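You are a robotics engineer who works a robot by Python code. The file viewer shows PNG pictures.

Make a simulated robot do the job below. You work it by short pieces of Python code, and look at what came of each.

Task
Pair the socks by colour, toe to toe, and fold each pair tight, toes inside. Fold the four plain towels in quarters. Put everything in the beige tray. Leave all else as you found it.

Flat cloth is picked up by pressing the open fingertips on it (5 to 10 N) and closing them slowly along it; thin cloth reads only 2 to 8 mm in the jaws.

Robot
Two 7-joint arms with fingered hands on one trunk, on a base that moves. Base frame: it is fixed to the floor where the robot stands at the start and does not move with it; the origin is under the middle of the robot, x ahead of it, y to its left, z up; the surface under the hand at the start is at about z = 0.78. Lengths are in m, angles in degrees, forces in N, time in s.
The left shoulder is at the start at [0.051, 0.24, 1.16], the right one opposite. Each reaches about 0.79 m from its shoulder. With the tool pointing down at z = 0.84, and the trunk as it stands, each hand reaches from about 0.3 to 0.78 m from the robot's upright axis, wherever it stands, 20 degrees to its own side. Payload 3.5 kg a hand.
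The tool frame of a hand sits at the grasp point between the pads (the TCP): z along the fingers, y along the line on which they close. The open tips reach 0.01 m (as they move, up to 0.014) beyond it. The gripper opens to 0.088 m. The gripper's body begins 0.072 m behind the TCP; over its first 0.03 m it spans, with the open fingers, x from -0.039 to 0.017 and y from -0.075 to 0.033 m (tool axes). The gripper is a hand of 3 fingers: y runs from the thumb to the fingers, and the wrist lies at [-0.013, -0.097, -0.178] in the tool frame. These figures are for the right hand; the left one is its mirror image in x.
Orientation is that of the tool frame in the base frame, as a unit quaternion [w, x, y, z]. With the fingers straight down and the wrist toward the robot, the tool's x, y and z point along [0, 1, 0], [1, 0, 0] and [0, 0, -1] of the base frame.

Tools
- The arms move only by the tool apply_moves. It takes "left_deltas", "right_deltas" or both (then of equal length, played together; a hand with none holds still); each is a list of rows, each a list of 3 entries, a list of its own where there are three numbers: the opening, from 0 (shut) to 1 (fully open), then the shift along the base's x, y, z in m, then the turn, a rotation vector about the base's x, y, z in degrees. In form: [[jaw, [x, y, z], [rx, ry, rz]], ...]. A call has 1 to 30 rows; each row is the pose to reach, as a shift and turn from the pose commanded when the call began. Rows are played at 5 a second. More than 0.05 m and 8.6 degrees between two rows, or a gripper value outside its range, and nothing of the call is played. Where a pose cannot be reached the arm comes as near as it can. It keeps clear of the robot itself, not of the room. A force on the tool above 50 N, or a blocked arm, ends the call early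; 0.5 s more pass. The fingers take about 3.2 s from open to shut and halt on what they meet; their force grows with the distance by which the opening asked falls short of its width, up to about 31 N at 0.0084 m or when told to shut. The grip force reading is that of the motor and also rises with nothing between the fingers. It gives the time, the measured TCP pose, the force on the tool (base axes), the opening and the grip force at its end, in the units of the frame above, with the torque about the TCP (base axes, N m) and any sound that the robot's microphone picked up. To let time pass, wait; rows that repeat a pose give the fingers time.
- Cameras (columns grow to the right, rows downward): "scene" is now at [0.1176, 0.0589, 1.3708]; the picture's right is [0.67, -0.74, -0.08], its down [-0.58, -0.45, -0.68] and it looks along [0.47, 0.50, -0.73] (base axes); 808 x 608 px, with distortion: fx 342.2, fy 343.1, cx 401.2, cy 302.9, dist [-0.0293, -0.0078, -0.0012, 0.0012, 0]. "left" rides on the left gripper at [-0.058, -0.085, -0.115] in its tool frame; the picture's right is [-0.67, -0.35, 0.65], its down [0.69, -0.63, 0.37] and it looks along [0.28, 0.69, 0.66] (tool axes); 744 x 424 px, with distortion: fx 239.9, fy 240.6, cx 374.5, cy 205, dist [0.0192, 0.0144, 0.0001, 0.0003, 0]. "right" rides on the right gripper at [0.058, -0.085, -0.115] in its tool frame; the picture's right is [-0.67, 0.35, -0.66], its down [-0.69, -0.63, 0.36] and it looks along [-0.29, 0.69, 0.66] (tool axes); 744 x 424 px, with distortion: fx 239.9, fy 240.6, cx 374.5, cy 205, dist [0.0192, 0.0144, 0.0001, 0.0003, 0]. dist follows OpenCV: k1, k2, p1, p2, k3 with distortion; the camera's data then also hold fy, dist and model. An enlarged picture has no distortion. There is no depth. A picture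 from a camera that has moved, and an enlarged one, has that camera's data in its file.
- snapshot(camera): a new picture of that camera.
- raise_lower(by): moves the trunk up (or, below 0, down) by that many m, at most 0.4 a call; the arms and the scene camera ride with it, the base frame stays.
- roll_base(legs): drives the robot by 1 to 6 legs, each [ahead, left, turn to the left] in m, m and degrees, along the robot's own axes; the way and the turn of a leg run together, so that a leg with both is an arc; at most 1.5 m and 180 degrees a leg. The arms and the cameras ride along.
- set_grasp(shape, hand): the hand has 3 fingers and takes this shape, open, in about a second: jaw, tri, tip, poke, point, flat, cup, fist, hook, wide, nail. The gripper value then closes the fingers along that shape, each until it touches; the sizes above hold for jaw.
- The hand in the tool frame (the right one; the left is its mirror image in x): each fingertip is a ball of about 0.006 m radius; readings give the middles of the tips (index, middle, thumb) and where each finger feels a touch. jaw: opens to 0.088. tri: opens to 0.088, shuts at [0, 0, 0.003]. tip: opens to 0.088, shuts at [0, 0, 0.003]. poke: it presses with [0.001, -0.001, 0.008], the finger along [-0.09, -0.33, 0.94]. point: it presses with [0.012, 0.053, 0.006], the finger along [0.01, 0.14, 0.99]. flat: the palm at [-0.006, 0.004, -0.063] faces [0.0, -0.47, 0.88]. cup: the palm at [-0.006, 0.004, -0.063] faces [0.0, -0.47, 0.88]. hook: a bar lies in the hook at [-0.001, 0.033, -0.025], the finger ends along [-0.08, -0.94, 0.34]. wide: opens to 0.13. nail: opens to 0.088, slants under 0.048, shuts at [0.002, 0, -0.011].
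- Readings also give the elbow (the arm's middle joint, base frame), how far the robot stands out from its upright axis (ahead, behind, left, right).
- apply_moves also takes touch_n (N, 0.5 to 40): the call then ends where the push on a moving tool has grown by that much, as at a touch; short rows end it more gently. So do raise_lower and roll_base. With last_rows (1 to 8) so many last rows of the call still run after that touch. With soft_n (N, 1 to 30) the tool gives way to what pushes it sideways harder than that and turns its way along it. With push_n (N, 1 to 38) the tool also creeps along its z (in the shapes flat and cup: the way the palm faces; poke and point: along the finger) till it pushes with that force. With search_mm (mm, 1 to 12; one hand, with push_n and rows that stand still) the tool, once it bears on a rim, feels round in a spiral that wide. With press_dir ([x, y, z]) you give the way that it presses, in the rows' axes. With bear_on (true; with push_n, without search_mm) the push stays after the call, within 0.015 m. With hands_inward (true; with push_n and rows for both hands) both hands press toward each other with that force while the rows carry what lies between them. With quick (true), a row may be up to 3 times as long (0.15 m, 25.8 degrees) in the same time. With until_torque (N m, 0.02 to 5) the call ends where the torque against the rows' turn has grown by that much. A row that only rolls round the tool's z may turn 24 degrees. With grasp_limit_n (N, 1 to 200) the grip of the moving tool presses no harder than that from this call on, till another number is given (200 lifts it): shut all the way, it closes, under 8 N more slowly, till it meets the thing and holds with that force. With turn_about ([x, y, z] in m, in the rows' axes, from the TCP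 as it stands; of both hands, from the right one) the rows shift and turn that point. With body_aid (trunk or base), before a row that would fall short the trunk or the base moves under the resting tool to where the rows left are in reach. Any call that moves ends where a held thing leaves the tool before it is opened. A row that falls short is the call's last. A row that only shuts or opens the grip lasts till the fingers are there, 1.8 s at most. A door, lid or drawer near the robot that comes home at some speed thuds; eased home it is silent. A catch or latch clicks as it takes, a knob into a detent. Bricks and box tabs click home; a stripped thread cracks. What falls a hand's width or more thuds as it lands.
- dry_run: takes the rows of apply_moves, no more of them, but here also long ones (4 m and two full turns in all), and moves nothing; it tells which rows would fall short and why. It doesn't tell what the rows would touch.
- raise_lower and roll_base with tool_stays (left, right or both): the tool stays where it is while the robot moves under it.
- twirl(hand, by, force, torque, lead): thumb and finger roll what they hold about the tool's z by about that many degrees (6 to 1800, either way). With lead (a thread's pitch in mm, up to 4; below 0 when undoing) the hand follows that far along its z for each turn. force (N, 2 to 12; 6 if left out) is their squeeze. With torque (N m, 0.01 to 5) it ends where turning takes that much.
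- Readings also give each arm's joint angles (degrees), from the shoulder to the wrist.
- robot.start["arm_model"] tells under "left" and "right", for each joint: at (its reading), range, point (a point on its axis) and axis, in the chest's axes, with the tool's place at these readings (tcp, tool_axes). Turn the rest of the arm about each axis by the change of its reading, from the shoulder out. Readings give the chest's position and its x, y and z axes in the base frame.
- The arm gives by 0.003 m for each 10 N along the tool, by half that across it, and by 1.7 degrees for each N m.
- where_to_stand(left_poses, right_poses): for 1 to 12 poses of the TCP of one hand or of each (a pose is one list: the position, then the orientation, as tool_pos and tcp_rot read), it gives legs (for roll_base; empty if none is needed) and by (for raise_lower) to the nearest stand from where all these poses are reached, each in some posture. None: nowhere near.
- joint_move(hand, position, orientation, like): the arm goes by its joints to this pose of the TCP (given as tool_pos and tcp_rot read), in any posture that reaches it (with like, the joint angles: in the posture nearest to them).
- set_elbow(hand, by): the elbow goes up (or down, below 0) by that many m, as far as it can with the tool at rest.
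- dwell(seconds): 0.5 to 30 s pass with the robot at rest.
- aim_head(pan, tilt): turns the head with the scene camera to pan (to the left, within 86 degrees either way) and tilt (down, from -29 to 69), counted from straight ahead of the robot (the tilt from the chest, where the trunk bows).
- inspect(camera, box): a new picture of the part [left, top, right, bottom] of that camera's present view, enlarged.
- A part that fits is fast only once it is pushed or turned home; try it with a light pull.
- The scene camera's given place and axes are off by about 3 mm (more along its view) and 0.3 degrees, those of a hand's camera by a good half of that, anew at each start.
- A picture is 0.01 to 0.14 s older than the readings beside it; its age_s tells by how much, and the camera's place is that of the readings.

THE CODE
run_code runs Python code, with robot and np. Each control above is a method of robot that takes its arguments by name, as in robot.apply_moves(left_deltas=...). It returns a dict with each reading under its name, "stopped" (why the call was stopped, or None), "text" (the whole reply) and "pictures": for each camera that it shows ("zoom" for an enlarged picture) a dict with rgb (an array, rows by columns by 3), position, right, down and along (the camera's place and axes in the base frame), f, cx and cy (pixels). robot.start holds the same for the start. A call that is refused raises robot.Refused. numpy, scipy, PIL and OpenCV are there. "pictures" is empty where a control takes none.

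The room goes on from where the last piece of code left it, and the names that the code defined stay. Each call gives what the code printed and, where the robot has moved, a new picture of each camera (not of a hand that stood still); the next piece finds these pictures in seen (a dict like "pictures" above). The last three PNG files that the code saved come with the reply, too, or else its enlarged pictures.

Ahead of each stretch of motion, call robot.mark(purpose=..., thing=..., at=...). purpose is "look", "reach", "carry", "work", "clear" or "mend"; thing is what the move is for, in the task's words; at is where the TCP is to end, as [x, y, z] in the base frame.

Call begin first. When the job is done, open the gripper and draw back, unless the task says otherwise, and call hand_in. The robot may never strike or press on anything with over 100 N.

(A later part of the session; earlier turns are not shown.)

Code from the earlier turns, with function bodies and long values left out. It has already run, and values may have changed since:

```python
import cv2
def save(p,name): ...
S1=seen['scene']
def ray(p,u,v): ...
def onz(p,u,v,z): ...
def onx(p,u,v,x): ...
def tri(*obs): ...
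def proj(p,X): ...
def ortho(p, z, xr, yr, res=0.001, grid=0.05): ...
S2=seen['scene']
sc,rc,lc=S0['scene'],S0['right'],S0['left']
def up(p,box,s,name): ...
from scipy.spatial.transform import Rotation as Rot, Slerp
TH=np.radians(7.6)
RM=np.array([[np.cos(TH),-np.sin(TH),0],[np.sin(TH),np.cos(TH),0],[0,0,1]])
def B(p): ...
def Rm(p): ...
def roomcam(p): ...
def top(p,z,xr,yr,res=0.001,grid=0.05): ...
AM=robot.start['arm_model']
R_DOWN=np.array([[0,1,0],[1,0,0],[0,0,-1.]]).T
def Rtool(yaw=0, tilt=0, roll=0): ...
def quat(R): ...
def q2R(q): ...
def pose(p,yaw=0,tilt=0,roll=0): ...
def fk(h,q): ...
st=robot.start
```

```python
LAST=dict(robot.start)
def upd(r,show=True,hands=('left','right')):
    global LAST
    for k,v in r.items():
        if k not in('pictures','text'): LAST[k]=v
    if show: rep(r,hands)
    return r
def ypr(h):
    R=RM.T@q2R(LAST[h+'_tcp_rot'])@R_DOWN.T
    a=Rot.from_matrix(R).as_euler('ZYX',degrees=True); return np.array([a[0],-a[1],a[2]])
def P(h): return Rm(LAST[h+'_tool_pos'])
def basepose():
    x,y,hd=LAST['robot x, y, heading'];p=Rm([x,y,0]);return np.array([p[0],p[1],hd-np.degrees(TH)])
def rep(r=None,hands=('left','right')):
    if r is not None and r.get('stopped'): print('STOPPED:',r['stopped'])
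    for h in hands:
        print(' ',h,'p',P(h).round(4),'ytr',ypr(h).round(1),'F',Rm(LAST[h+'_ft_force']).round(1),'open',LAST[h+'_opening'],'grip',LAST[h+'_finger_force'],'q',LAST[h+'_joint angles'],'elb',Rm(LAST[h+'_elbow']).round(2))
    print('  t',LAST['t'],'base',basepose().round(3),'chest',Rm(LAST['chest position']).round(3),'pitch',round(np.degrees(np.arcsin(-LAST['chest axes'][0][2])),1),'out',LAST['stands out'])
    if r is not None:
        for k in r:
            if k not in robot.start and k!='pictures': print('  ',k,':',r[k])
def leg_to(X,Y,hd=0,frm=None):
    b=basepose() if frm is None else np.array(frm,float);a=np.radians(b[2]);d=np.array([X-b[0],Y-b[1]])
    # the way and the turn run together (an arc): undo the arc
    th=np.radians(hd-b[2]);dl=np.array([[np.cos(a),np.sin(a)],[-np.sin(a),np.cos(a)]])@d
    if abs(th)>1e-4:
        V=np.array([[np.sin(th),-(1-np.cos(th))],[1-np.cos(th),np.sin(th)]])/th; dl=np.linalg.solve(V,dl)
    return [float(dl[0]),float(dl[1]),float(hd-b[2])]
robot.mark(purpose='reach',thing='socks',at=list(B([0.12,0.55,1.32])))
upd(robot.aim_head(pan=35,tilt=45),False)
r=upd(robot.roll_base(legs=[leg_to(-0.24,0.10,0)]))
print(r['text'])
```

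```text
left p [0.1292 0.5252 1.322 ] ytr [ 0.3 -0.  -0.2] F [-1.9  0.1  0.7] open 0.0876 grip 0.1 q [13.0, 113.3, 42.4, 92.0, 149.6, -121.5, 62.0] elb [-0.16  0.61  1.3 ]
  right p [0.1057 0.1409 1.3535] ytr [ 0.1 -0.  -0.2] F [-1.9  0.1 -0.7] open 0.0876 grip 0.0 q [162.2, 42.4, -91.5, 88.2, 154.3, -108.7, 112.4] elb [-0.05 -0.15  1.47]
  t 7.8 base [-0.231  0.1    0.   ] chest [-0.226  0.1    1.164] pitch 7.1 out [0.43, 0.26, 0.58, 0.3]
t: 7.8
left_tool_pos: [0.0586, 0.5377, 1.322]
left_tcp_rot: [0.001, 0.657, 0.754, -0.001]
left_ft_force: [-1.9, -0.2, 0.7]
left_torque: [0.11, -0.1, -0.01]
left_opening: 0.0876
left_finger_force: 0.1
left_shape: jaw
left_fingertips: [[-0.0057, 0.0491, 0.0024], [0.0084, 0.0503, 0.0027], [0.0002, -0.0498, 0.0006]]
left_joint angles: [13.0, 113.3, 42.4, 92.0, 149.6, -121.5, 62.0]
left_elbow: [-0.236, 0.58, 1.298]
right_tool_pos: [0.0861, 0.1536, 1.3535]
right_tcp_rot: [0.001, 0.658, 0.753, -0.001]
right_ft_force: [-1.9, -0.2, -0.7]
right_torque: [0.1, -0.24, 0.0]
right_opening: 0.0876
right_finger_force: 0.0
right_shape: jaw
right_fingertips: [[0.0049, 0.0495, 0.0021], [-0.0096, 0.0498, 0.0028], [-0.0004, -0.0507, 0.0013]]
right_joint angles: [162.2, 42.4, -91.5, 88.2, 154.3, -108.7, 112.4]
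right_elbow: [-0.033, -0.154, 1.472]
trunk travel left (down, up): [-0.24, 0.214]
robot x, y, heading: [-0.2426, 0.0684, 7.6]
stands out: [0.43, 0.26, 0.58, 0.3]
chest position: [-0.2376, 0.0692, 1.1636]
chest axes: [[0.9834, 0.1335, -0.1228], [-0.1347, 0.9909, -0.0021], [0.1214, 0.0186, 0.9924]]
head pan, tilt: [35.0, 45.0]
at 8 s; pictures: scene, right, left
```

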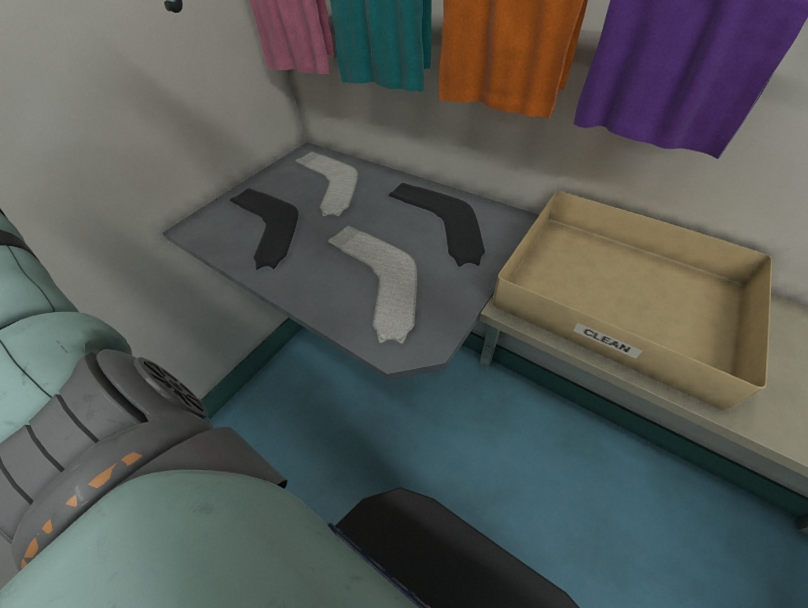

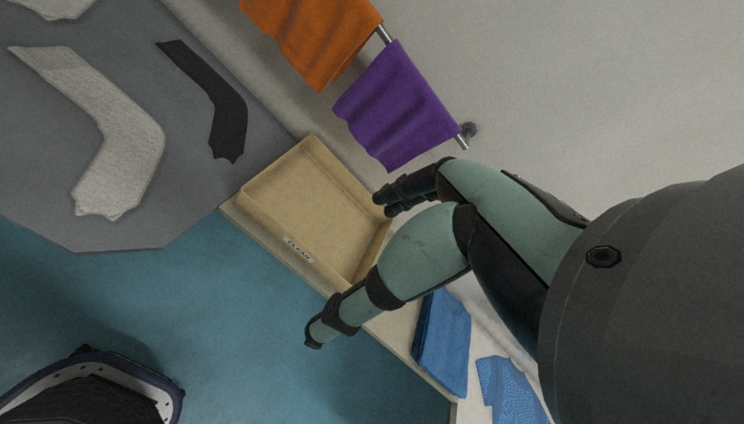

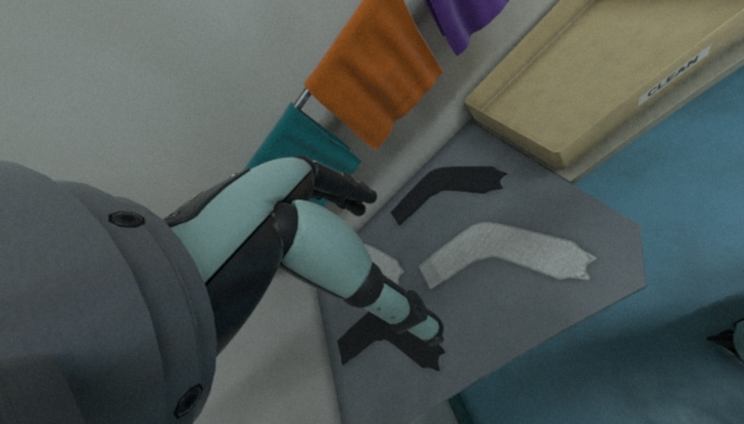

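```python
S3=dict(seen)
def trir(*obs):
    X,e=tri(*obs);return Rm(X).round(4),e
s,rr,ll=S3['scene'],S3['right'],S3['left']
print('chamfer front',trir((s,388,374),(rr,76,251),(ll,646,286)))
print('chamfer side',trir((s,445,363),(rr,163,246),(ll,641,224),(sc,323,468)))
print('grey toe a',trir((s,381,342),(rr,77,216),(ll,587,279)))
print('grey toe b',trir((s,402,343),(rr,113,220),(ll,596,258),(sc,279,440)))
print('grey cuff a',trir((s,328,240),(rr,7,48),(ll,430,288),(sc,233,311)))
print('grey cuff b',trir((s,349,225),(rr,48,47),(ll,419,267),(sc,260,292)))
print('black cuff a',trir((s,389,195),(rr,156,42),(ll,399,225),(sc,309,256)))
print('black cuff b',trir((s,403,183),(rr,181,39),(ll,391,212),(sc,327,241)))
print('table left front',Rm(onz(s,163,234,0.78)),Rm(onz(s,308,143,0.78)))
print('body',trir((s,400,488),(rr,86,346)),trir((s,432,497),(rr,183,392)),trir((s,432,497),(rr,125,355)), trir((s,400,488),(rr,183,392)))
save(top(s,0.785,(-0.1,0.8),(-0.3,1.3),res=0.00125,grid=0.1),'a.png')
z=robot.inspect(camera='right',box=[0,290,240,424]);save(z['pictures']['zoom'],'b.png')
z=robot.inspect(camera='scene',box=[300,440,620,608]);save(z['pictures']['zoom'],'c.png')
```

```text
chamfer front (array([0.0957, 0.3721, 0.7869]), [0.0006, 0.0019, 0.0016])
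chamfer side (array([0.1728, 0.293 , 0.79  ]), [0.0019, 0.0006, 0.0013, 0.0017])
grey toe a (array([0.1424, 0.4241, 0.7885]), [0.0022, 0.0033, 0.0014])
grey toe b (array([0.1629, 0.3858, 0.7959]), [0.0013, 0.0021, 0.0008, 0.0028])
grey cuff a (array([0.3102, 0.7162, 0.8028]), [0.003, 0.0041, 0.0008, 0.0025])
grey cuff b (array([0.3791, 0.713 , 0.8002]), [0.0054, 0.0194, 0.0027, 0.0116])
black cuff a (array([0.5521, 0.7   , 0.8015]), [0.0031, 0.0021, 0.0017, 0.0024])
black cuff b (array([0.6245, 0.701 , 0.8006]), [0.0032, 0.0021, 0.0027, 0.0046])
table left front [0.09710475 1.19601213 0.78      ] [0.70055374 1.19389196 0.78      ]
body (array([-0.0159,  0.2644,  0.5722]), [0.0177, 0.0177]) (array([-0.032 ,  0.1469,  1.0781]), [0.0487, 0.0487]) (array([-0.0019,  0.1959,  0.6286]), [0.0166, 0.0166]) (array([-0.0399,  0.16  ,  1.1691]), [0.0562, 0.0562])
at 8 s; pictures: a.png, b.png, c.png
```

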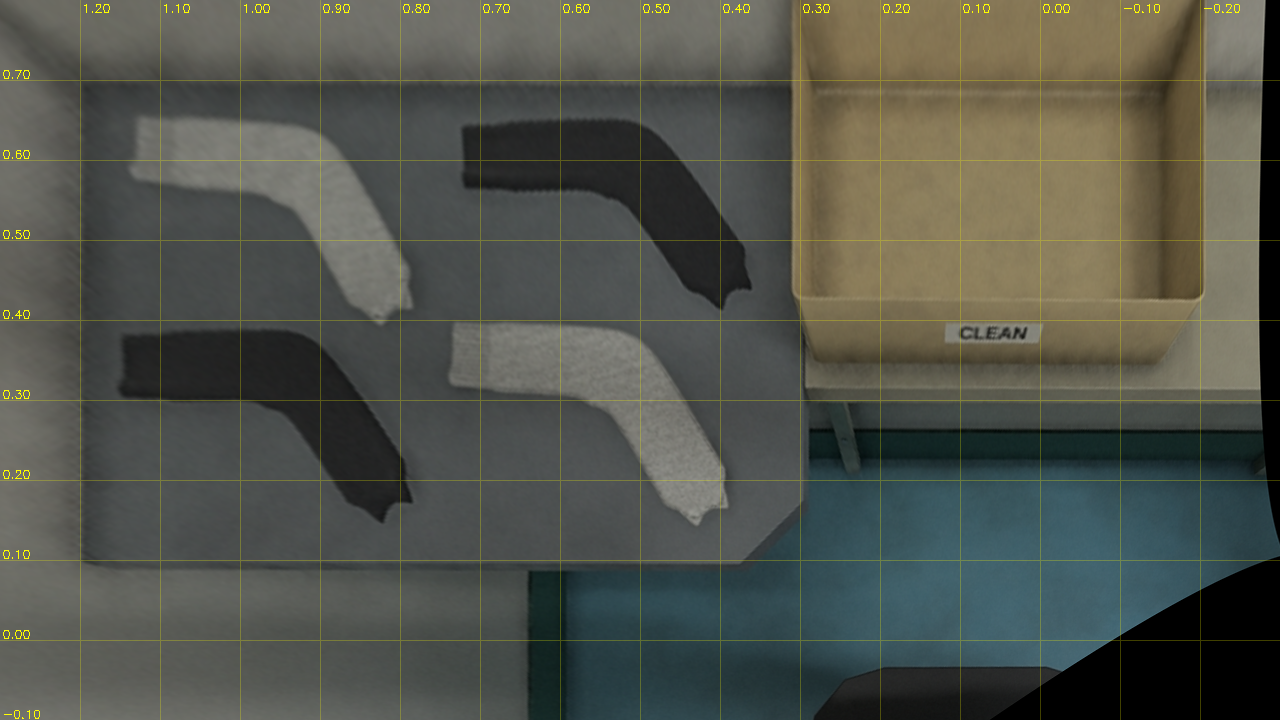

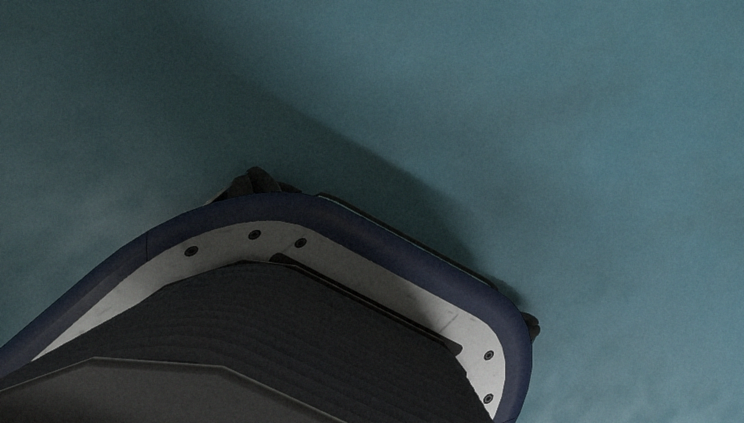

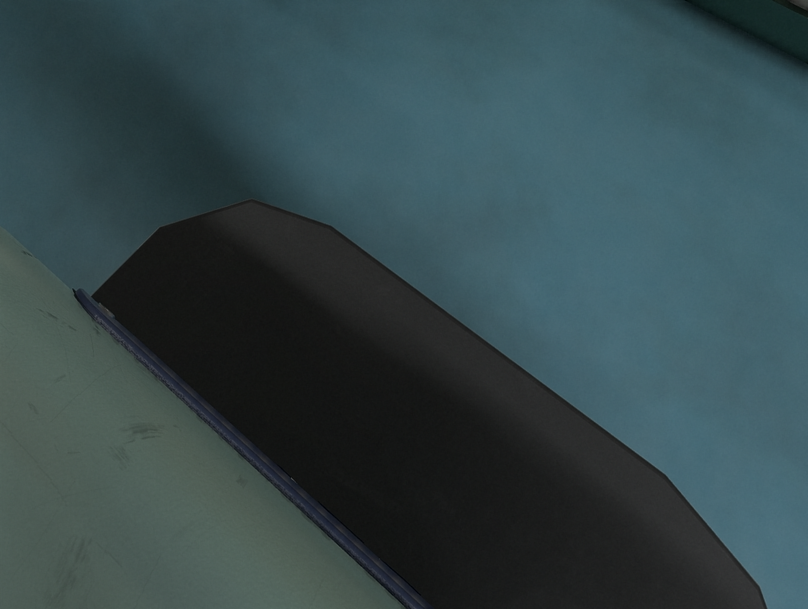

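```python
zr=robot.inspect(camera='right',box=[0,290,240,424])['pictures']['zoom']
zs=robot.inspect(camera='scene',box=[300,440,620,608])['pictures']['zoom']
bp=basepose()
def rel(p): return Rm(p)-np.array([bp[0],bp[1],0])
def sym(p,a,b):
    best=None
    for z in np.arange(0,1.3,0.005):
        A=rel(onz(p,*a,z));Bb=rel(onz(p,*b,z));e=abs(A[1]+Bb[1])
        if best is None or e<best[0]: best=(round(e,4),A.round(3),Bb.round(3))
    return best
print(rel(zr['position']),rel(zs['position']))
print('plate',sym(zr,(272,256),(460,350)))
print('bumper',sym(zr,(318,195),(497,288)))
print('wheels',sym(zr,(255,167),(540,325)))
print('chest',sym(zs,(333,227),(665,474)))
for z in (0.3,0.5,0.7,0.8,0.9,1.0,1.1): print(z,rel(onz(zr,350,300,z)).round(3),rel(onz(zr,222,366,z)).round(3),rel(onz(zr,340,420,z)).round(3),rel(onz(zs,333,227,z)).round(3),rel(onz(zs,665,474,z)).round(3))
```

```text
[0.25291775 0.09901985 1.4697    ] [0.11721384 0.04751512 1.3654    ]
plate (np.float64(0.0003), array([0.17 , 0.103, 0.225]), array([ 0.171, -0.103,  0.225]))
bumper (np.float64(0.0002), array([0.22 , 0.117, 0.06 ]), array([ 0.223, -0.117,  0.06 ]))
wheels (np.float64(0.0003), array([0.216, 0.187, 0.075]), array([ 0.213, -0.187,  0.075]))
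chest (np.float64(0.0002), array([0.188, 0.087, 0.86 ]), array([ 0.188, -0.087,  0.86 ]))
0.3 [0.173 0.023 0.3  ] [0.102 0.065 0.3  ] [ 0.102 -0.045  0.3  ] [0.266 0.131 0.3  ] [ 0.267 -0.237  0.3  ]
0.5 [0.186 0.036 0.5  ] [0.128 0.071 0.5  ] [ 0.128 -0.021  0.5  ] [0.238 0.115 0.5  ] [ 0.239 -0.183  0.5  ]
0.7 [0.2   0.049 0.7  ] [0.154 0.076 0.7  ] [0.154 0.004 0.7  ] [0.21 0.1  0.7 ] [ 0.211 -0.13   0.7  ]
0.8 [0.207 0.055 0.8  ] [0.167 0.079 0.8  ] [0.167 0.016 0.8  ] [0.196 0.092 0.8  ] [ 0.197 -0.103  0.8  ]
0.9 [0.214 0.062 0.9  ] [0.179 0.082 0.9  ] [0.18  0.029 0.9  ] [0.182 0.084 0.9  ] [ 0.183 -0.077  0.9  ]
1.0 [0.221 0.068 1.   ] [0.192 0.085 1.   ] [0.192 0.041 1.   ] [0.168 0.076 1.   ] [ 0.169 -0.05   1.   ]
1.1 [0.228 0.075 1.1  ] [0.205 0.088 1.1  ] [0.205 0.053 1.1  ] [0.154 0.068 1.1  ] [ 0.155 -0.023  1.1  ]
at 8 s; pictures: 015_zoom.png, 016_zoom.png
```

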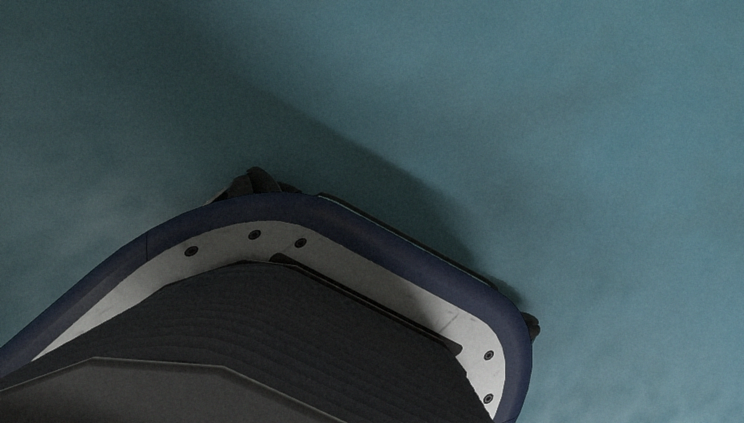

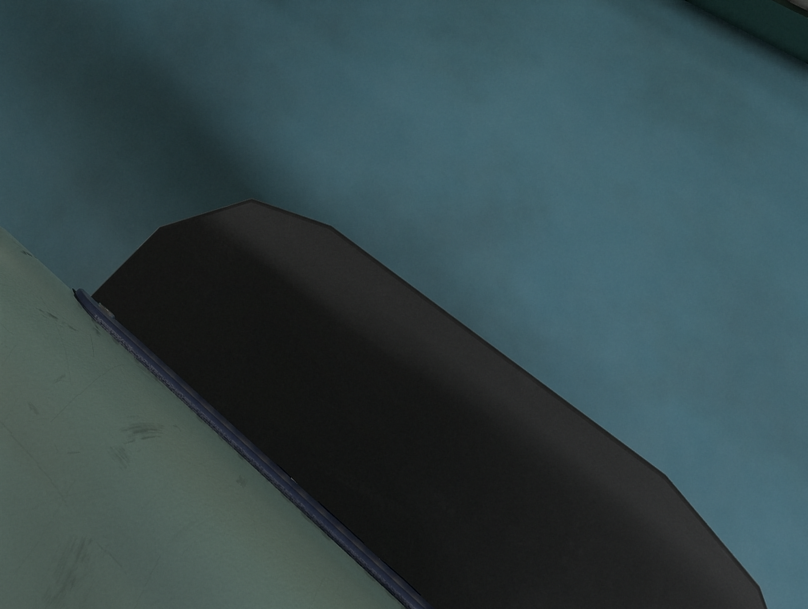

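```python
from scipy.optimize import least_squares
def chest(base=None,dz=0):
    C=RM.T@np.array(LAST['chest axes']).T;c=Rm(LAST['chest position'])
    if base is not None:
        b=basepose();Rz=Rot.from_euler('z',base[2]-b[2],degrees=True).as_matrix()
        c=Rz@(c-np.array([b[0],b[1],0]))+np.array([base[0],base[1],0]);C=Rz@C
    return c+np.array([0,0,dz]),C
QN={'left':np.array([20,25,0,80,0,-20,0.]),'right':np.array([20,25,0,80,0,-20,0.])}
def ik(h,p,R,ch=None,q0=None,w=0.002,qn=None):
    c,C=chest() if ch is None else ch
    pl=C.T@(np.array(p)-c);Rl=C.T@R
    rg=np.array(AM[h]['range']);lo,hi=rg[:,0]+3,rg[:,1]-3
    q0=np.clip(QN[h] if q0 is None else np.array(q0,float),lo+.1,hi-.1);qn=q0 if qn is None else qn
    def f(q):
        a,Rr,_,_=fk(h,q)
        return np.r_[(a-pl)*10,Rot.from_matrix(Rr@Rl.T).as_rotvec()*2,w*np.radians(q-qn)]
    s=least_squares(f,q0,bounds=(lo,hi),x_scale=50,max_nfev=60)
    e=f(s.x);pts=fk(h,s.x)[2]@C.T+c
    return s.x.round(1),round(np.linalg.norm(e[:3])/10,4),round(np.degrees(np.linalg.norm(e[3:6])/2),1),pts[3].round(2)
for h,y in(('left',0.34),('right',-0.14)):
  for yaw in (0,-45,45,-90,90):
    for q5 in (0,):
        print(h,yaw,ik(h,[0.25,y,0.82],Rtool(yaw),w=0.01))
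print(ik('left',[0.25,0.34,1.0],Rtool(0),w=0.01),ik('right',[0.25,-0.14,1.0],Rtool(0),w=0.01))
up(sc,(120,0,480,200),3,'a.png');up(S2,(330,20,690,240),3,'b.png');up(S3['scene'],(240,0,620,160),3,'c.png')
```

```text
left 0 (array([  19.6,   -9.1,   15.7,  112.8,   27.7, -103. ,   19.1]), np.float64(0.0), np.float64(0.0), array([-0.1 ,  0.29,  0.87]))
left -45 (array([ 25.7,  48.9, -22. , 102.4,  82.1, -73.2,   5.2]), np.float64(0.0), np.float64(0.0), array([-0.07,  0.55,  0.97]))
left 45 (array([  23.4,  -20. ,   13. ,  107.6,  -11.7, -101.9,   60. ]), np.float64(0.0), np.float64(0.0), array([-0.09,  0.23,  0.89]))
left -90 (array([  35.8,   41.5,  -18.6,   82.4,  114.4, -103.5,  -37.2]), np.float64(0.0), np.float64(0.0), array([-0.01,  0.51,  0.97]))
left 90 (array([  36.2,  -20. ,   17.3,   90.1,  -16.5, -129.4,  118.5]), np.float64(0.0), np.float64(0.0), array([-0.04,  0.22,  0.92]))
right 0 (array([  19.5,  -10. ,   15.8,  113.1,   26.9, -102.8,   18.8]), np.float64(0.0), np.float64(0.0), array([-0.1 , -0.09,  0.87]))
right -45 (array([  23.1,  -20. ,   12.4,  107.7,  -11.8, -102.4,   60.8]), np.float64(0.0), np.float64(0.0), array([-0.09, -0.04,  0.89]))
right 45 (array([ 25.6,  48.9, -22.2, 102.9,  81.6, -73.1,   6. ]), np.float64(0.0), np.float64(0.0), array([-0.06, -0.35,  0.98]))
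right -90 (array([  36.1,  -20. ,   16.9,   90.2,  -15.9, -130.2,  119.5]), np.float64(0.0), np.float64(0.0), array([-0.04, -0.03,  0.92]))
right 90 (array([  35.6,   41.6,  -18.8,   83. ,  114.2, -102.9,  -36.9]), np.float64(0.0), np.float64(0.0), array([-0.01, -0.31,  0.97]))
(array([  46.2,   60.8,  -24.4,  123.7,   86.4, -112.6,   89.8]), np.float64(0.0001), np.float64(0.0), array([-0.  ,  0.57,  1.07])) (array([  46.9,   61.7,  -25.7,  124.1,   86.4, -111.8,   90.8]), np.float64(0.0), np.float64(0.0), array([-0.  , -0.37,  1.07]))
at 8 s; pictures: a.png, b.png, c.png
```

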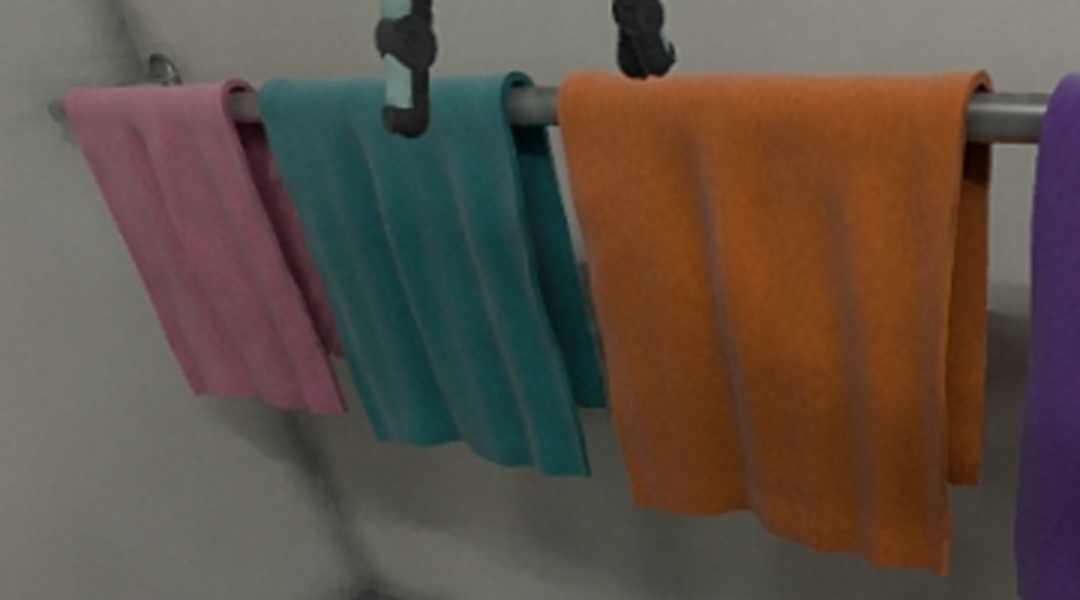

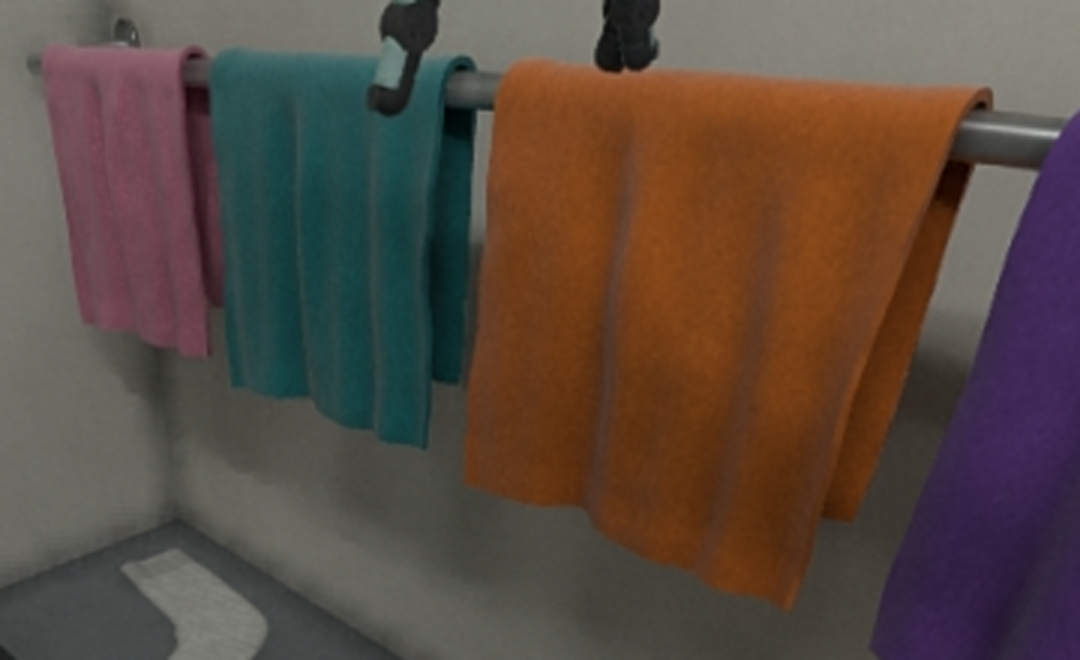

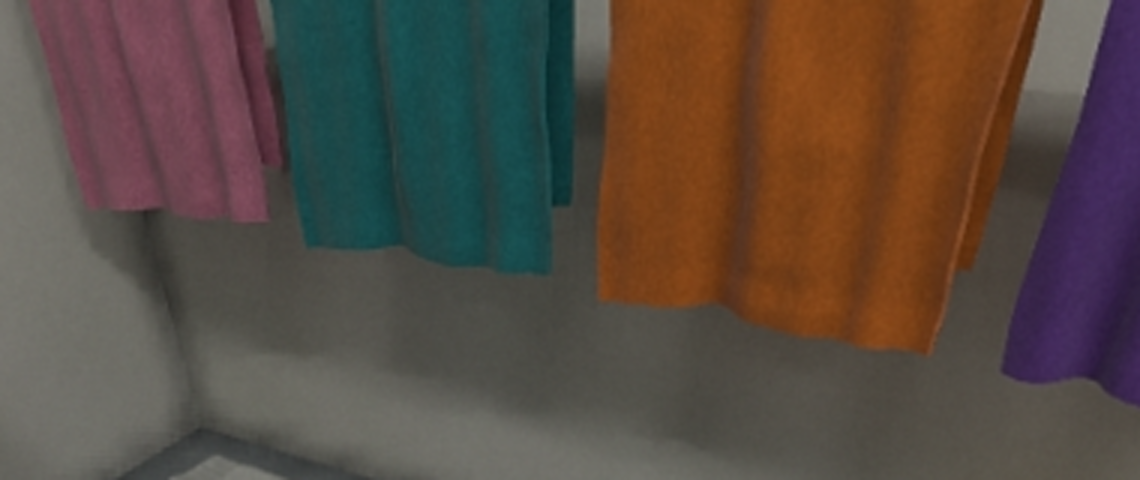

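```python
def T3(a,b,c): return trir((sc,120+a[0]/3-.33,a[1]/3-.33),(S2,330+b[0]/3-.33,20+b[1]/3-.33),(S3['scene'],240+c[0]/3-.33,c[1]/3-.33))
print('orange front R',T3((948,574),(792,610),(932,354)))
print('orange back R',T3((978,486),(855,520),(973,270)))
print('orange front L',T3((636,503),(466,484),(600,301)))
print('teal front R',T3((590,476),(427,448),(551,274)))
print('teal back R',T3((607,407),(461,385),(571,206)))
print('teal front L',T3((379,441),(232,386),(307,246)))
print('pink front R',T3((347,412),(209,356),(269,221)))
print('pink back R',T3((345,357),(226,307),(283,169)))
print('pink front L',T3((194,395),(82,324),(86,208)))
```

```text
orange front R (array([0.5817, 0.3166, 1.074 ]), [0.0006, 0.0006, 0.0001])
orange back R (array([0.6047, 0.3106, 1.1168]), [0.0001, 0.0006, 0.0007])
orange front L (array([0.5771, 0.5543, 1.0692]), [0.0016, 0.0008, 0.0009])
teal front R (array([0.581 , 0.5983, 1.0792]), [0.0005, 0.0004, 0.0007])
teal back R (array([0.6113, 0.5995, 1.1139]), [0.0006, 0.0006, 0.0])
teal front L (array([0.5742, 0.8342, 1.0695]), [0.0012, 0.0013, 0.0003])
pink front R (array([0.5856, 0.8857, 1.08  ]), [0.0015, 0.0018, 0.0007])
pink back R (array([0.5928, 0.8651, 1.121 ]), [0.0021, 0.0013, 0.0033])
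pink front L (array([0.5744, 1.1185, 1.0687]), [0.0009, 0.0011, 0.0006])
at 8 s; pictures: none, as the robot has not moved
```

```python
robot.mark(purpose='reach',thing='black sock',at=list(B([0.60,0.69,0.82])))
r=upd(robot.raise_lower(by=-0.10))
print(LAST['trunk travel left (down, up)'])
b=basepose()
for h,p,yaw in(('left',[b[0]+0.60,b[1]+0.20,0.93],0),('right',[b[0]+0.52,b[1]-0.14,0.96],30)):
    for q0 in ([40,45,-20,100,80,-90,50],[30,25,0,100,60,-90,50]):
        print(h,ik(h,p,Rtool(yaw),q0=q0,w=0.01))
```

```text
left p [0.1288 0.524  1.2238] ytr [ 0.1 -0.1 -0.1] F [ 2.6 -1.4 -0.6] open 0.0876 grip 0.1 q [33.5, 108.1, 43.3, 94.8, 163.3, -146.5, 82.9] elb [-0.1   0.61  1.16]
  right p [0.1045 0.1402 1.2551] ytr [ 0.1 -0.1 -0.2] F [-0.2  0.  -1.4] open 0.0876 grip 0.0 q [170.0, 43.4, -84.3, 89.6, 159.8, -120.0, 123.8] elb [-0.01 -0.15  1.36]
  t 9.6 base [-0.231  0.1    0.   ] chest [-0.184  0.099  1.056] pitch 15.0 out [0.43, 0.26, 0.58, 0.3]
[-0.14, 0.314]
left (array([  68.7,   51.2,  -27.2,  105.2,   86.9, -118.2,   86.4]), np.float64(0.0), np.float64(0.0), array([0.11, 0.51, 0.97]))
left (array([  63.7,   38.2,  -13.4,  104.8,   83.9, -133.6,   84.7]), np.float64(0.0), np.float64(0.0), array([0.11, 0.46, 0.92]))
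right (array([  71.2,   56.2,  -27.9,  118.9,  102.1, -110.1,   70.7]), np.float64(0.0), np.float64(0.0), array([ 0.11, -0.33,  1.  ]))
right (array([  67.9,   49.8,  -21.3,  118.6,  103.2, -119.9,   72.7]), np.float64(0.0), np.float64(0.0), array([ 0.11, -0.31,  0.97]))
at 10 s; pictures: scene, right, left
```

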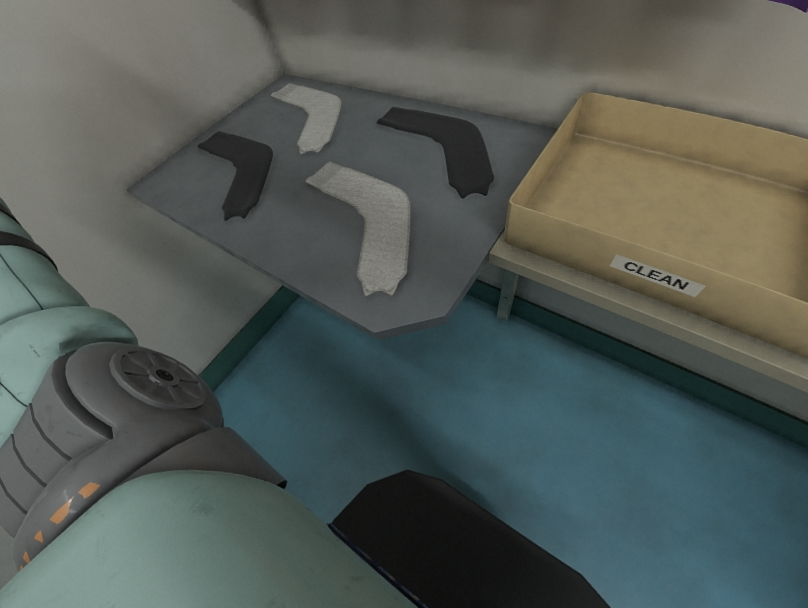

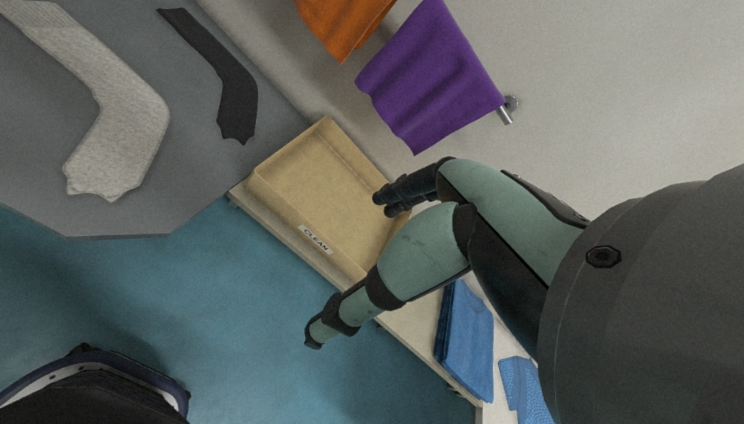

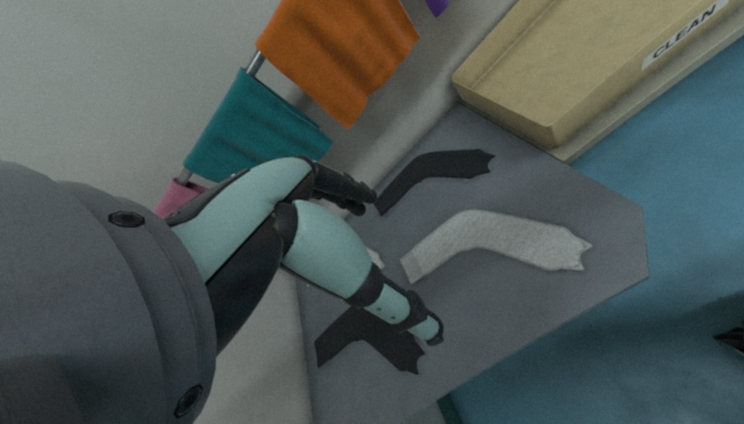

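```python
S4=dict(seen);bp=basepose()
print('chest',sym(S4['scene'],(441,479),(580,573)))
def rows_to(h,wps,maxd=0.045,maxa=8.0,start=None):
    """wps: list of (jaw,pos,Rtool,[nrows]) in the room frame -> list of absolute rows"""
    p,R,j=CMD[h] if start is None else start
    out=[]
    for w in wps:
        jj,pp,RR=w[:3]
        pp=p if pp is None else np.array(pp,float);RR=R if RR is None else RR;jj=j if jj is None else jj
        rv=Rot.from_matrix(RR@R.T).as_rotvec()
        n=max(1,int(np.ceil(np.linalg.norm(pp-p)/maxd)),int(np.ceil(np.degrees(np.linalg.norm(rv))/maxa)))
        if len(w)>3: n=max(n,w[3])
        for i in range(1,n+1):
            t=i/n;out.append((j+(jj-j)*t,p+(pp-p)*t,Rot.from_rotvec(rv*t).as_matrix()@R))
        p,R,j=pp,RR,jj
    return out
CMD={}
def sync(h,jaw=None):
    j=jaw if jaw is not None else (CMD[h][2] if h in CMD else 1.0)
    CMD[h]=(P(h),RM.T@q2R(LAST[h+'_tcp_rot']),j)
sync('left');sync('right')
def deltas(h,rows):
    p0,R0,_=CMD[h]
    return [[float(np.clip(j,0,1)),[float(x) for x in B(p-p0)],[float(x) for x in B(np.degrees(Rot.from_matrix(R@R0.T).as_rotvec()))]] for j,p,R in rows]
b=basepose()
TL=([b[0]+0.60,b[1]+0.20,0.93],Rtool(0));TR=([b[0]+0.52,b[1]-0.14,0.96],Rtool(30))
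L=rows_to('left',[(0.63,*TL,12)]);Rr=rows_to('right',[(0.6,*TR,12)])
print(len(L),len(Rr))
print(robot.dry_run(left_deltas=deltas('left',L),right_deltas=deltas('right',Rr))['text'])
c,C=chest()
for h,q1 in(('left',[68.7,51.2,-27.2,105.2,86.9,-118.2,86.4]),('right',[71.2,56.2,-27.9,118.9,102.1,-110.1,70.7])):
    q0=np.array(LAST[h+'_joint angles'])
    print(h,[list((C@fk(h,q0+(np.array(q1)-q0)*t)[0]+c).round(2)) for t in np.linspace(0,1,6)])
```

```text
chest (np.float64(0.0003), array([0.21 , 0.089, 0.75 ]), array([ 0.211, -0.089,  0.75 ]))
12 12
left hand would fall short: row 12 (row 12: joint 1, 2 at its end (1 is at the shoulder); short by 0.008 m and 0.0 degrees; another posture of the arm reaches the last pose; with body_aid the robot looks for a place from which the rows are in reach)
left fingertips at the last pose, as now bent (base frame): [[0.375, 0.347, 0.928], [0.375, 0.361, 0.927], [0.277, 0.339, 0.929]]
right fingertips at the last pose, as now bent (base frame): [[0.328, 0.031, 0.957], [0.338, 0.021, 0.956], [0.253, -0.033, 0.958]]
left [[np.float64(0.13), np.float64(0.52), np.float64(1.23)], [np.float64(0.18), np.float64(0.55), np.float64(1.16)], [np.float64(0.24), np.float64(0.54), np.float64(1.08)], [np.float64(0.3), np.float64(0.49), np.float64(1.01)], [np.float64(0.34), np.float64(0.41), np.float64(0.96)], [np.float64(0.37), np.float64(0.3), np.float64(0.93)]]
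right [[np.float64(0.1), np.float64(0.14), np.float64(1.26)], [np.float64(0.16), np.float64(0.12), np.float64(1.2)], [np.float64(0.2), np.float64(0.1), np.float64(1.14)], [np.float64(0.24), np.float64(0.07), np.float64(1.08)], [np.float64(0.27), np.float64(0.02), np.float64(1.02)], [np.float64(0.29), np.float64(-0.04), np.float64(0.96)]]
at 10 s; pictures: scene
```

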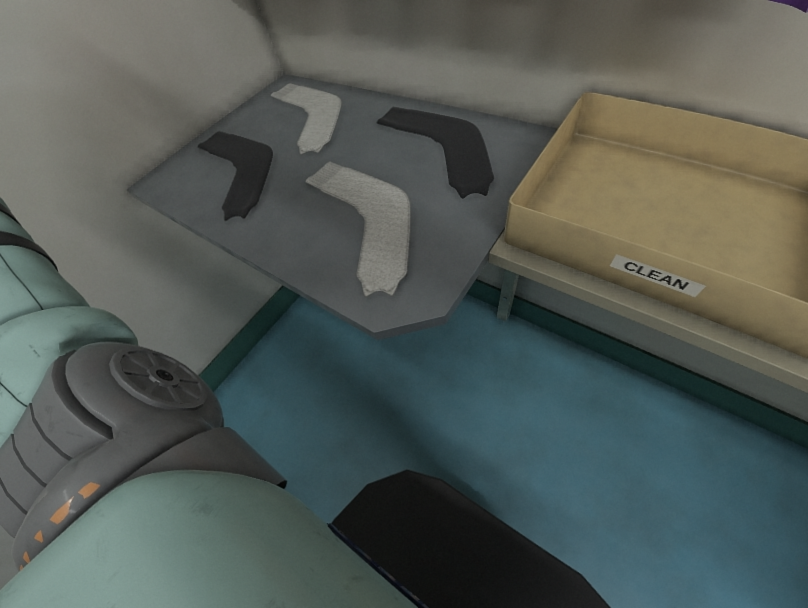

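```python
def jm(h,p,R,like=None):
    kw=dict(hand=h,position=[float(x) for x in B(p)],orientation=[float(x) for x in quat(RM@R)])
    if like is not None: kw['like']=[float(x) for x in like]
    r=upd(robot.joint_move(**kw),hands=(h,));sync(h);return r
r=jm('right',TR[0],TR[1],[71.2,56.2,-27.9,118.9,102.1,-110.1,70.7])
r=jm('left',TL[0],TL[1],[68.7,51.2,-27.2,105.2,86.9,-118.2,86.4])
upd(robot.aim_head(pan=10,tilt=35),False)
def roll(*tg,**kw):
    legs=[];f=None
    for t in tg:
        legs.append(leg_to(*t,frm=f));f=t
    r=upd(robot.roll_base(legs=legs,**kw));sync('left');sync('right');return r
r=roll((-0.155,0.55,0))
```

```text
right p [ 0.2883 -0.0401  0.9602] ytr [30.1 -0.1 -0.1] F [-0.4  0.6 -1.1] open 0.0876 grip 0.0 q [73.1, 59.2, -30.3, 119.6, 102.7, -106.8, 70.5] elb [ 0.1  -0.33  1.01]
  t 12.9 base [-0.231  0.1    0.   ] chest [-0.182  0.098  1.056] pitch 15.1 out [0.58, 0.26, 0.58, 0.5]
  left p [0.369  0.3002 0.9307] ytr [ 0.1 -0.2  0. ] F [-0.3 -1.9  1. ] open 0.0876 grip 0.0 q [68.4, 50.4, -25.5, 106.0, 87.9, -121.0, 87.5] elb [0.11 0.5  0.97]
  t 15.6 base [-0.231  0.1    0.   ] chest [-0.181  0.098  1.056] pitch 15.1 out [0.67, 0.26, 0.48, 0.5]
  left p [0.4403 0.7387 0.9309] ytr [ 0.3 -0.2  0.1] F [0.9 0.8 1.4] open 0.0876 grip 0.1 q [68.3, 50.4, -25.5, 106.1, 87.9, -121.0, 87.6] elb [0.18 0.94 0.97]
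  right p [0.362  0.3977 0.9599] ytr [30.4 -0.1  0.1] F [-0.8 -0.3 -0.3] open 0.0876 grip 0.0 q [73.0, 59.1, -30.2, 119.7, 102.6, -106.9, 70.6] elb [0.18 0.11 1.01]
  t 19.7 base [-0.16   0.534  0.2  ] chest [-0.109  0.534  1.056] pitch 15.1 out [0.67, 0.26, 0.48, 0.51]
at 20 s; pictures: scene, right, left
```

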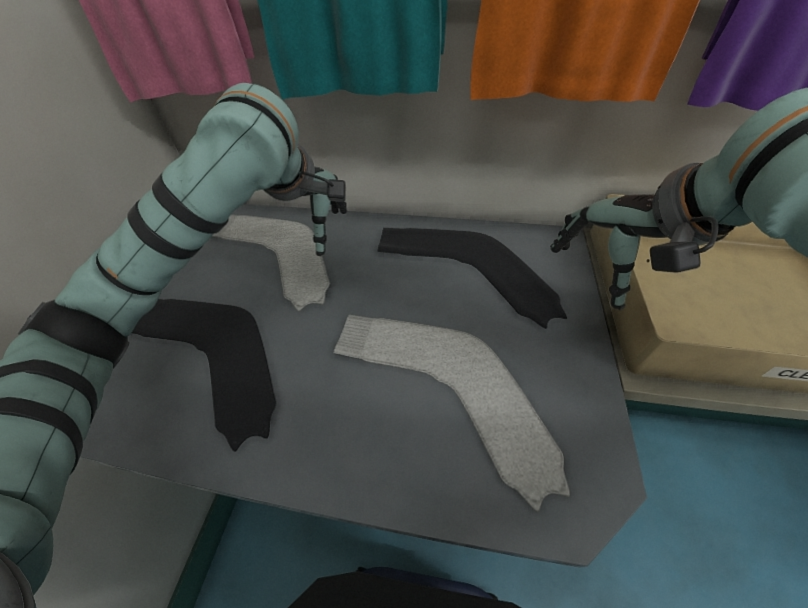

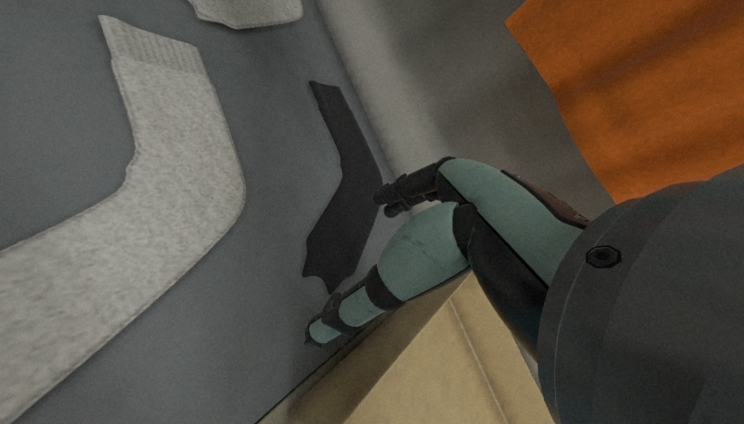

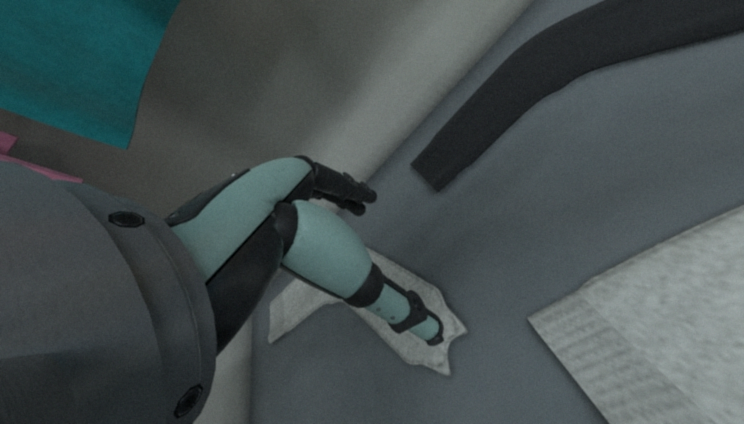

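```python
S5=dict(seen);s,rr,ll=S5['scene'],S5['right'],S5['left']
print('black cuff near',trir((s,378,251),(ll,437,192),(rr,309,82)))
print('black cuff far',trir((s,383,228),(ll,411,165),(rr,339,87)))
print('black toe a',trir((s,546,327),(rr,304,276)))
print('black toe b',trir((s,566,318),(rr,331,294)))
print('grey cuff near',trir((s,334,352),(rr,98,15)))
print('grey cuff far',trir((s,349,316),(rr,195,46),(ll,528,318)))
print('greyB toe',trir((s,300,310),(ll,449,375)),trir((s,325,302),(ll,467,333)))
save(top(s,0.788,(0.05,0.72),(0.25,1.22),res=0.0008),'a.png')
save(top(S4['scene'],0.788,(0.05,0.72),(0.25,1.22),res=0.0008),'b.png')
```

```text
black cuff near (array([0.558 , 0.7071, 0.7882]), [0.004, 0.0018, 0.0023])
black cuff far (array([0.6317, 0.7109, 0.7885]), [0.0051, 0.0034, 0.0019])
black toe a (array([0.4114, 0.3941, 0.7888]), [0.0032, 0.0032])
black toe b (array([0.4418, 0.3566, 0.7804]), [0.0032, 0.0032])
grey cuff near (array([0.3147, 0.7258, 0.7892]), [0.003, 0.003])
grey cuff far (array([0.3911, 0.721 , 0.7882]), [0.0026, 0.002, 0.0024])
greyB toe (array([0.3872, 0.8084, 0.7958]), [0.0016, 0.0016]) (array([0.4041, 0.7673, 0.8047]), [0.0003, 0.0003])
at 20 s; pictures: a.png, b.png
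```

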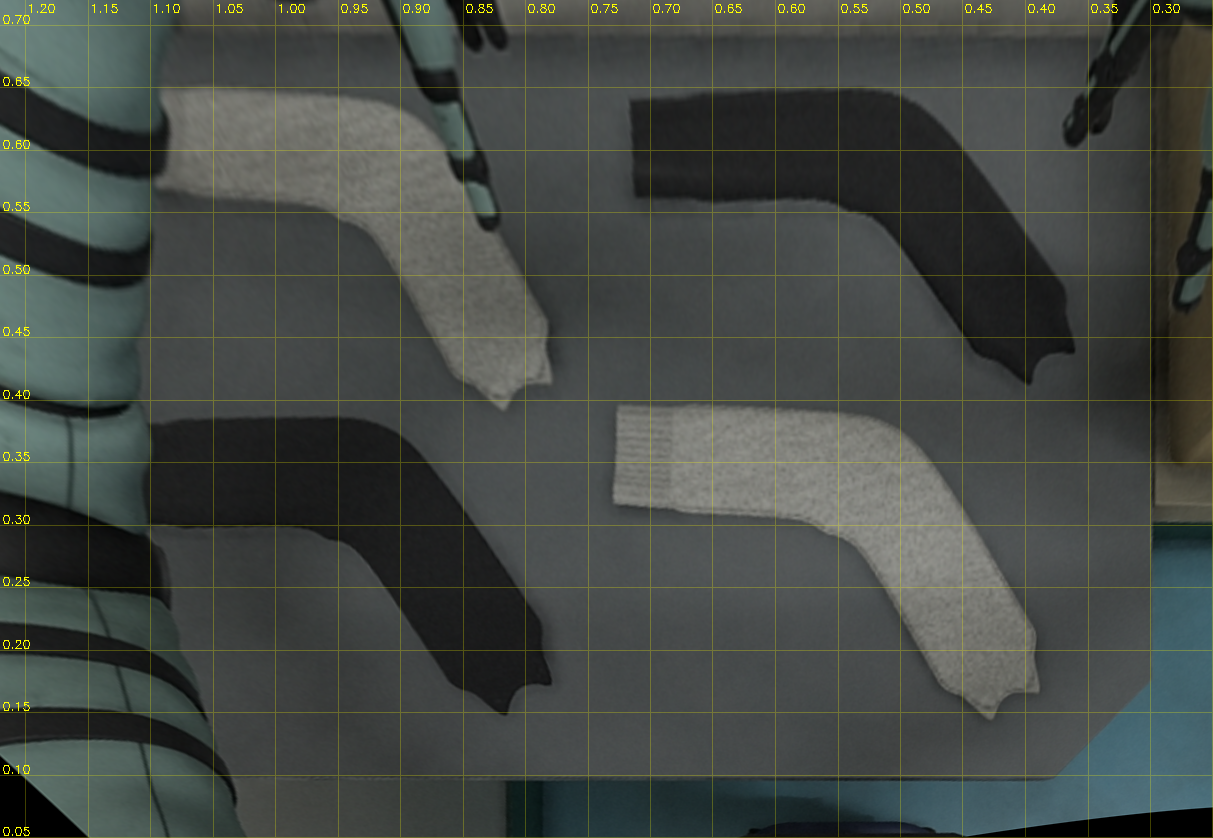

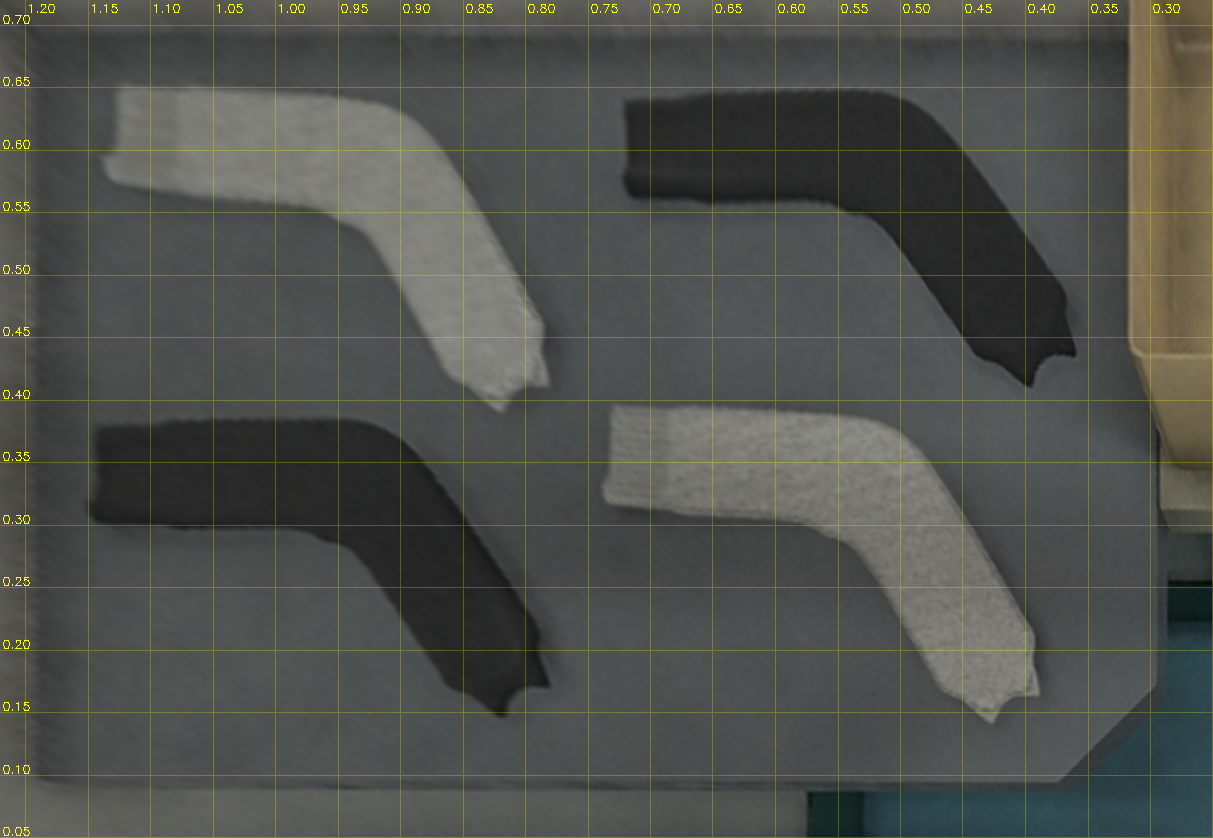

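```python
def zoom(cam,box,name=None,marks=None):
    z=robot.inspect(camera=cam,box=[int(v) for v in box])['pictures']['zoom']
    im=z['rgb'].copy()
    if marks is not None:
        for uv in proj(z,B(marks)): cv2.drawMarker(im,(int(round(uv[0])),int(round(uv[1]))),(255,0,0),cv2.MARKER_CROSS,12,1)
    if name: save(im,name)
    return z
def tips(h):
    R=RM.T@q2R(LAST[h+'_tcp_rot']);return P(h)+np.array(LAST[h+'_fingertips'])@R.T
zoom('scene',(470,420,600,520),'a.png')
zoom('scene',(530,190,690,320),'b.png',tips('right'))
zoom('scene',(270,170,400,270),'c.png',tips('left'))
```

```text
at 20 s; pictures: a.png, b.png, c.png
```

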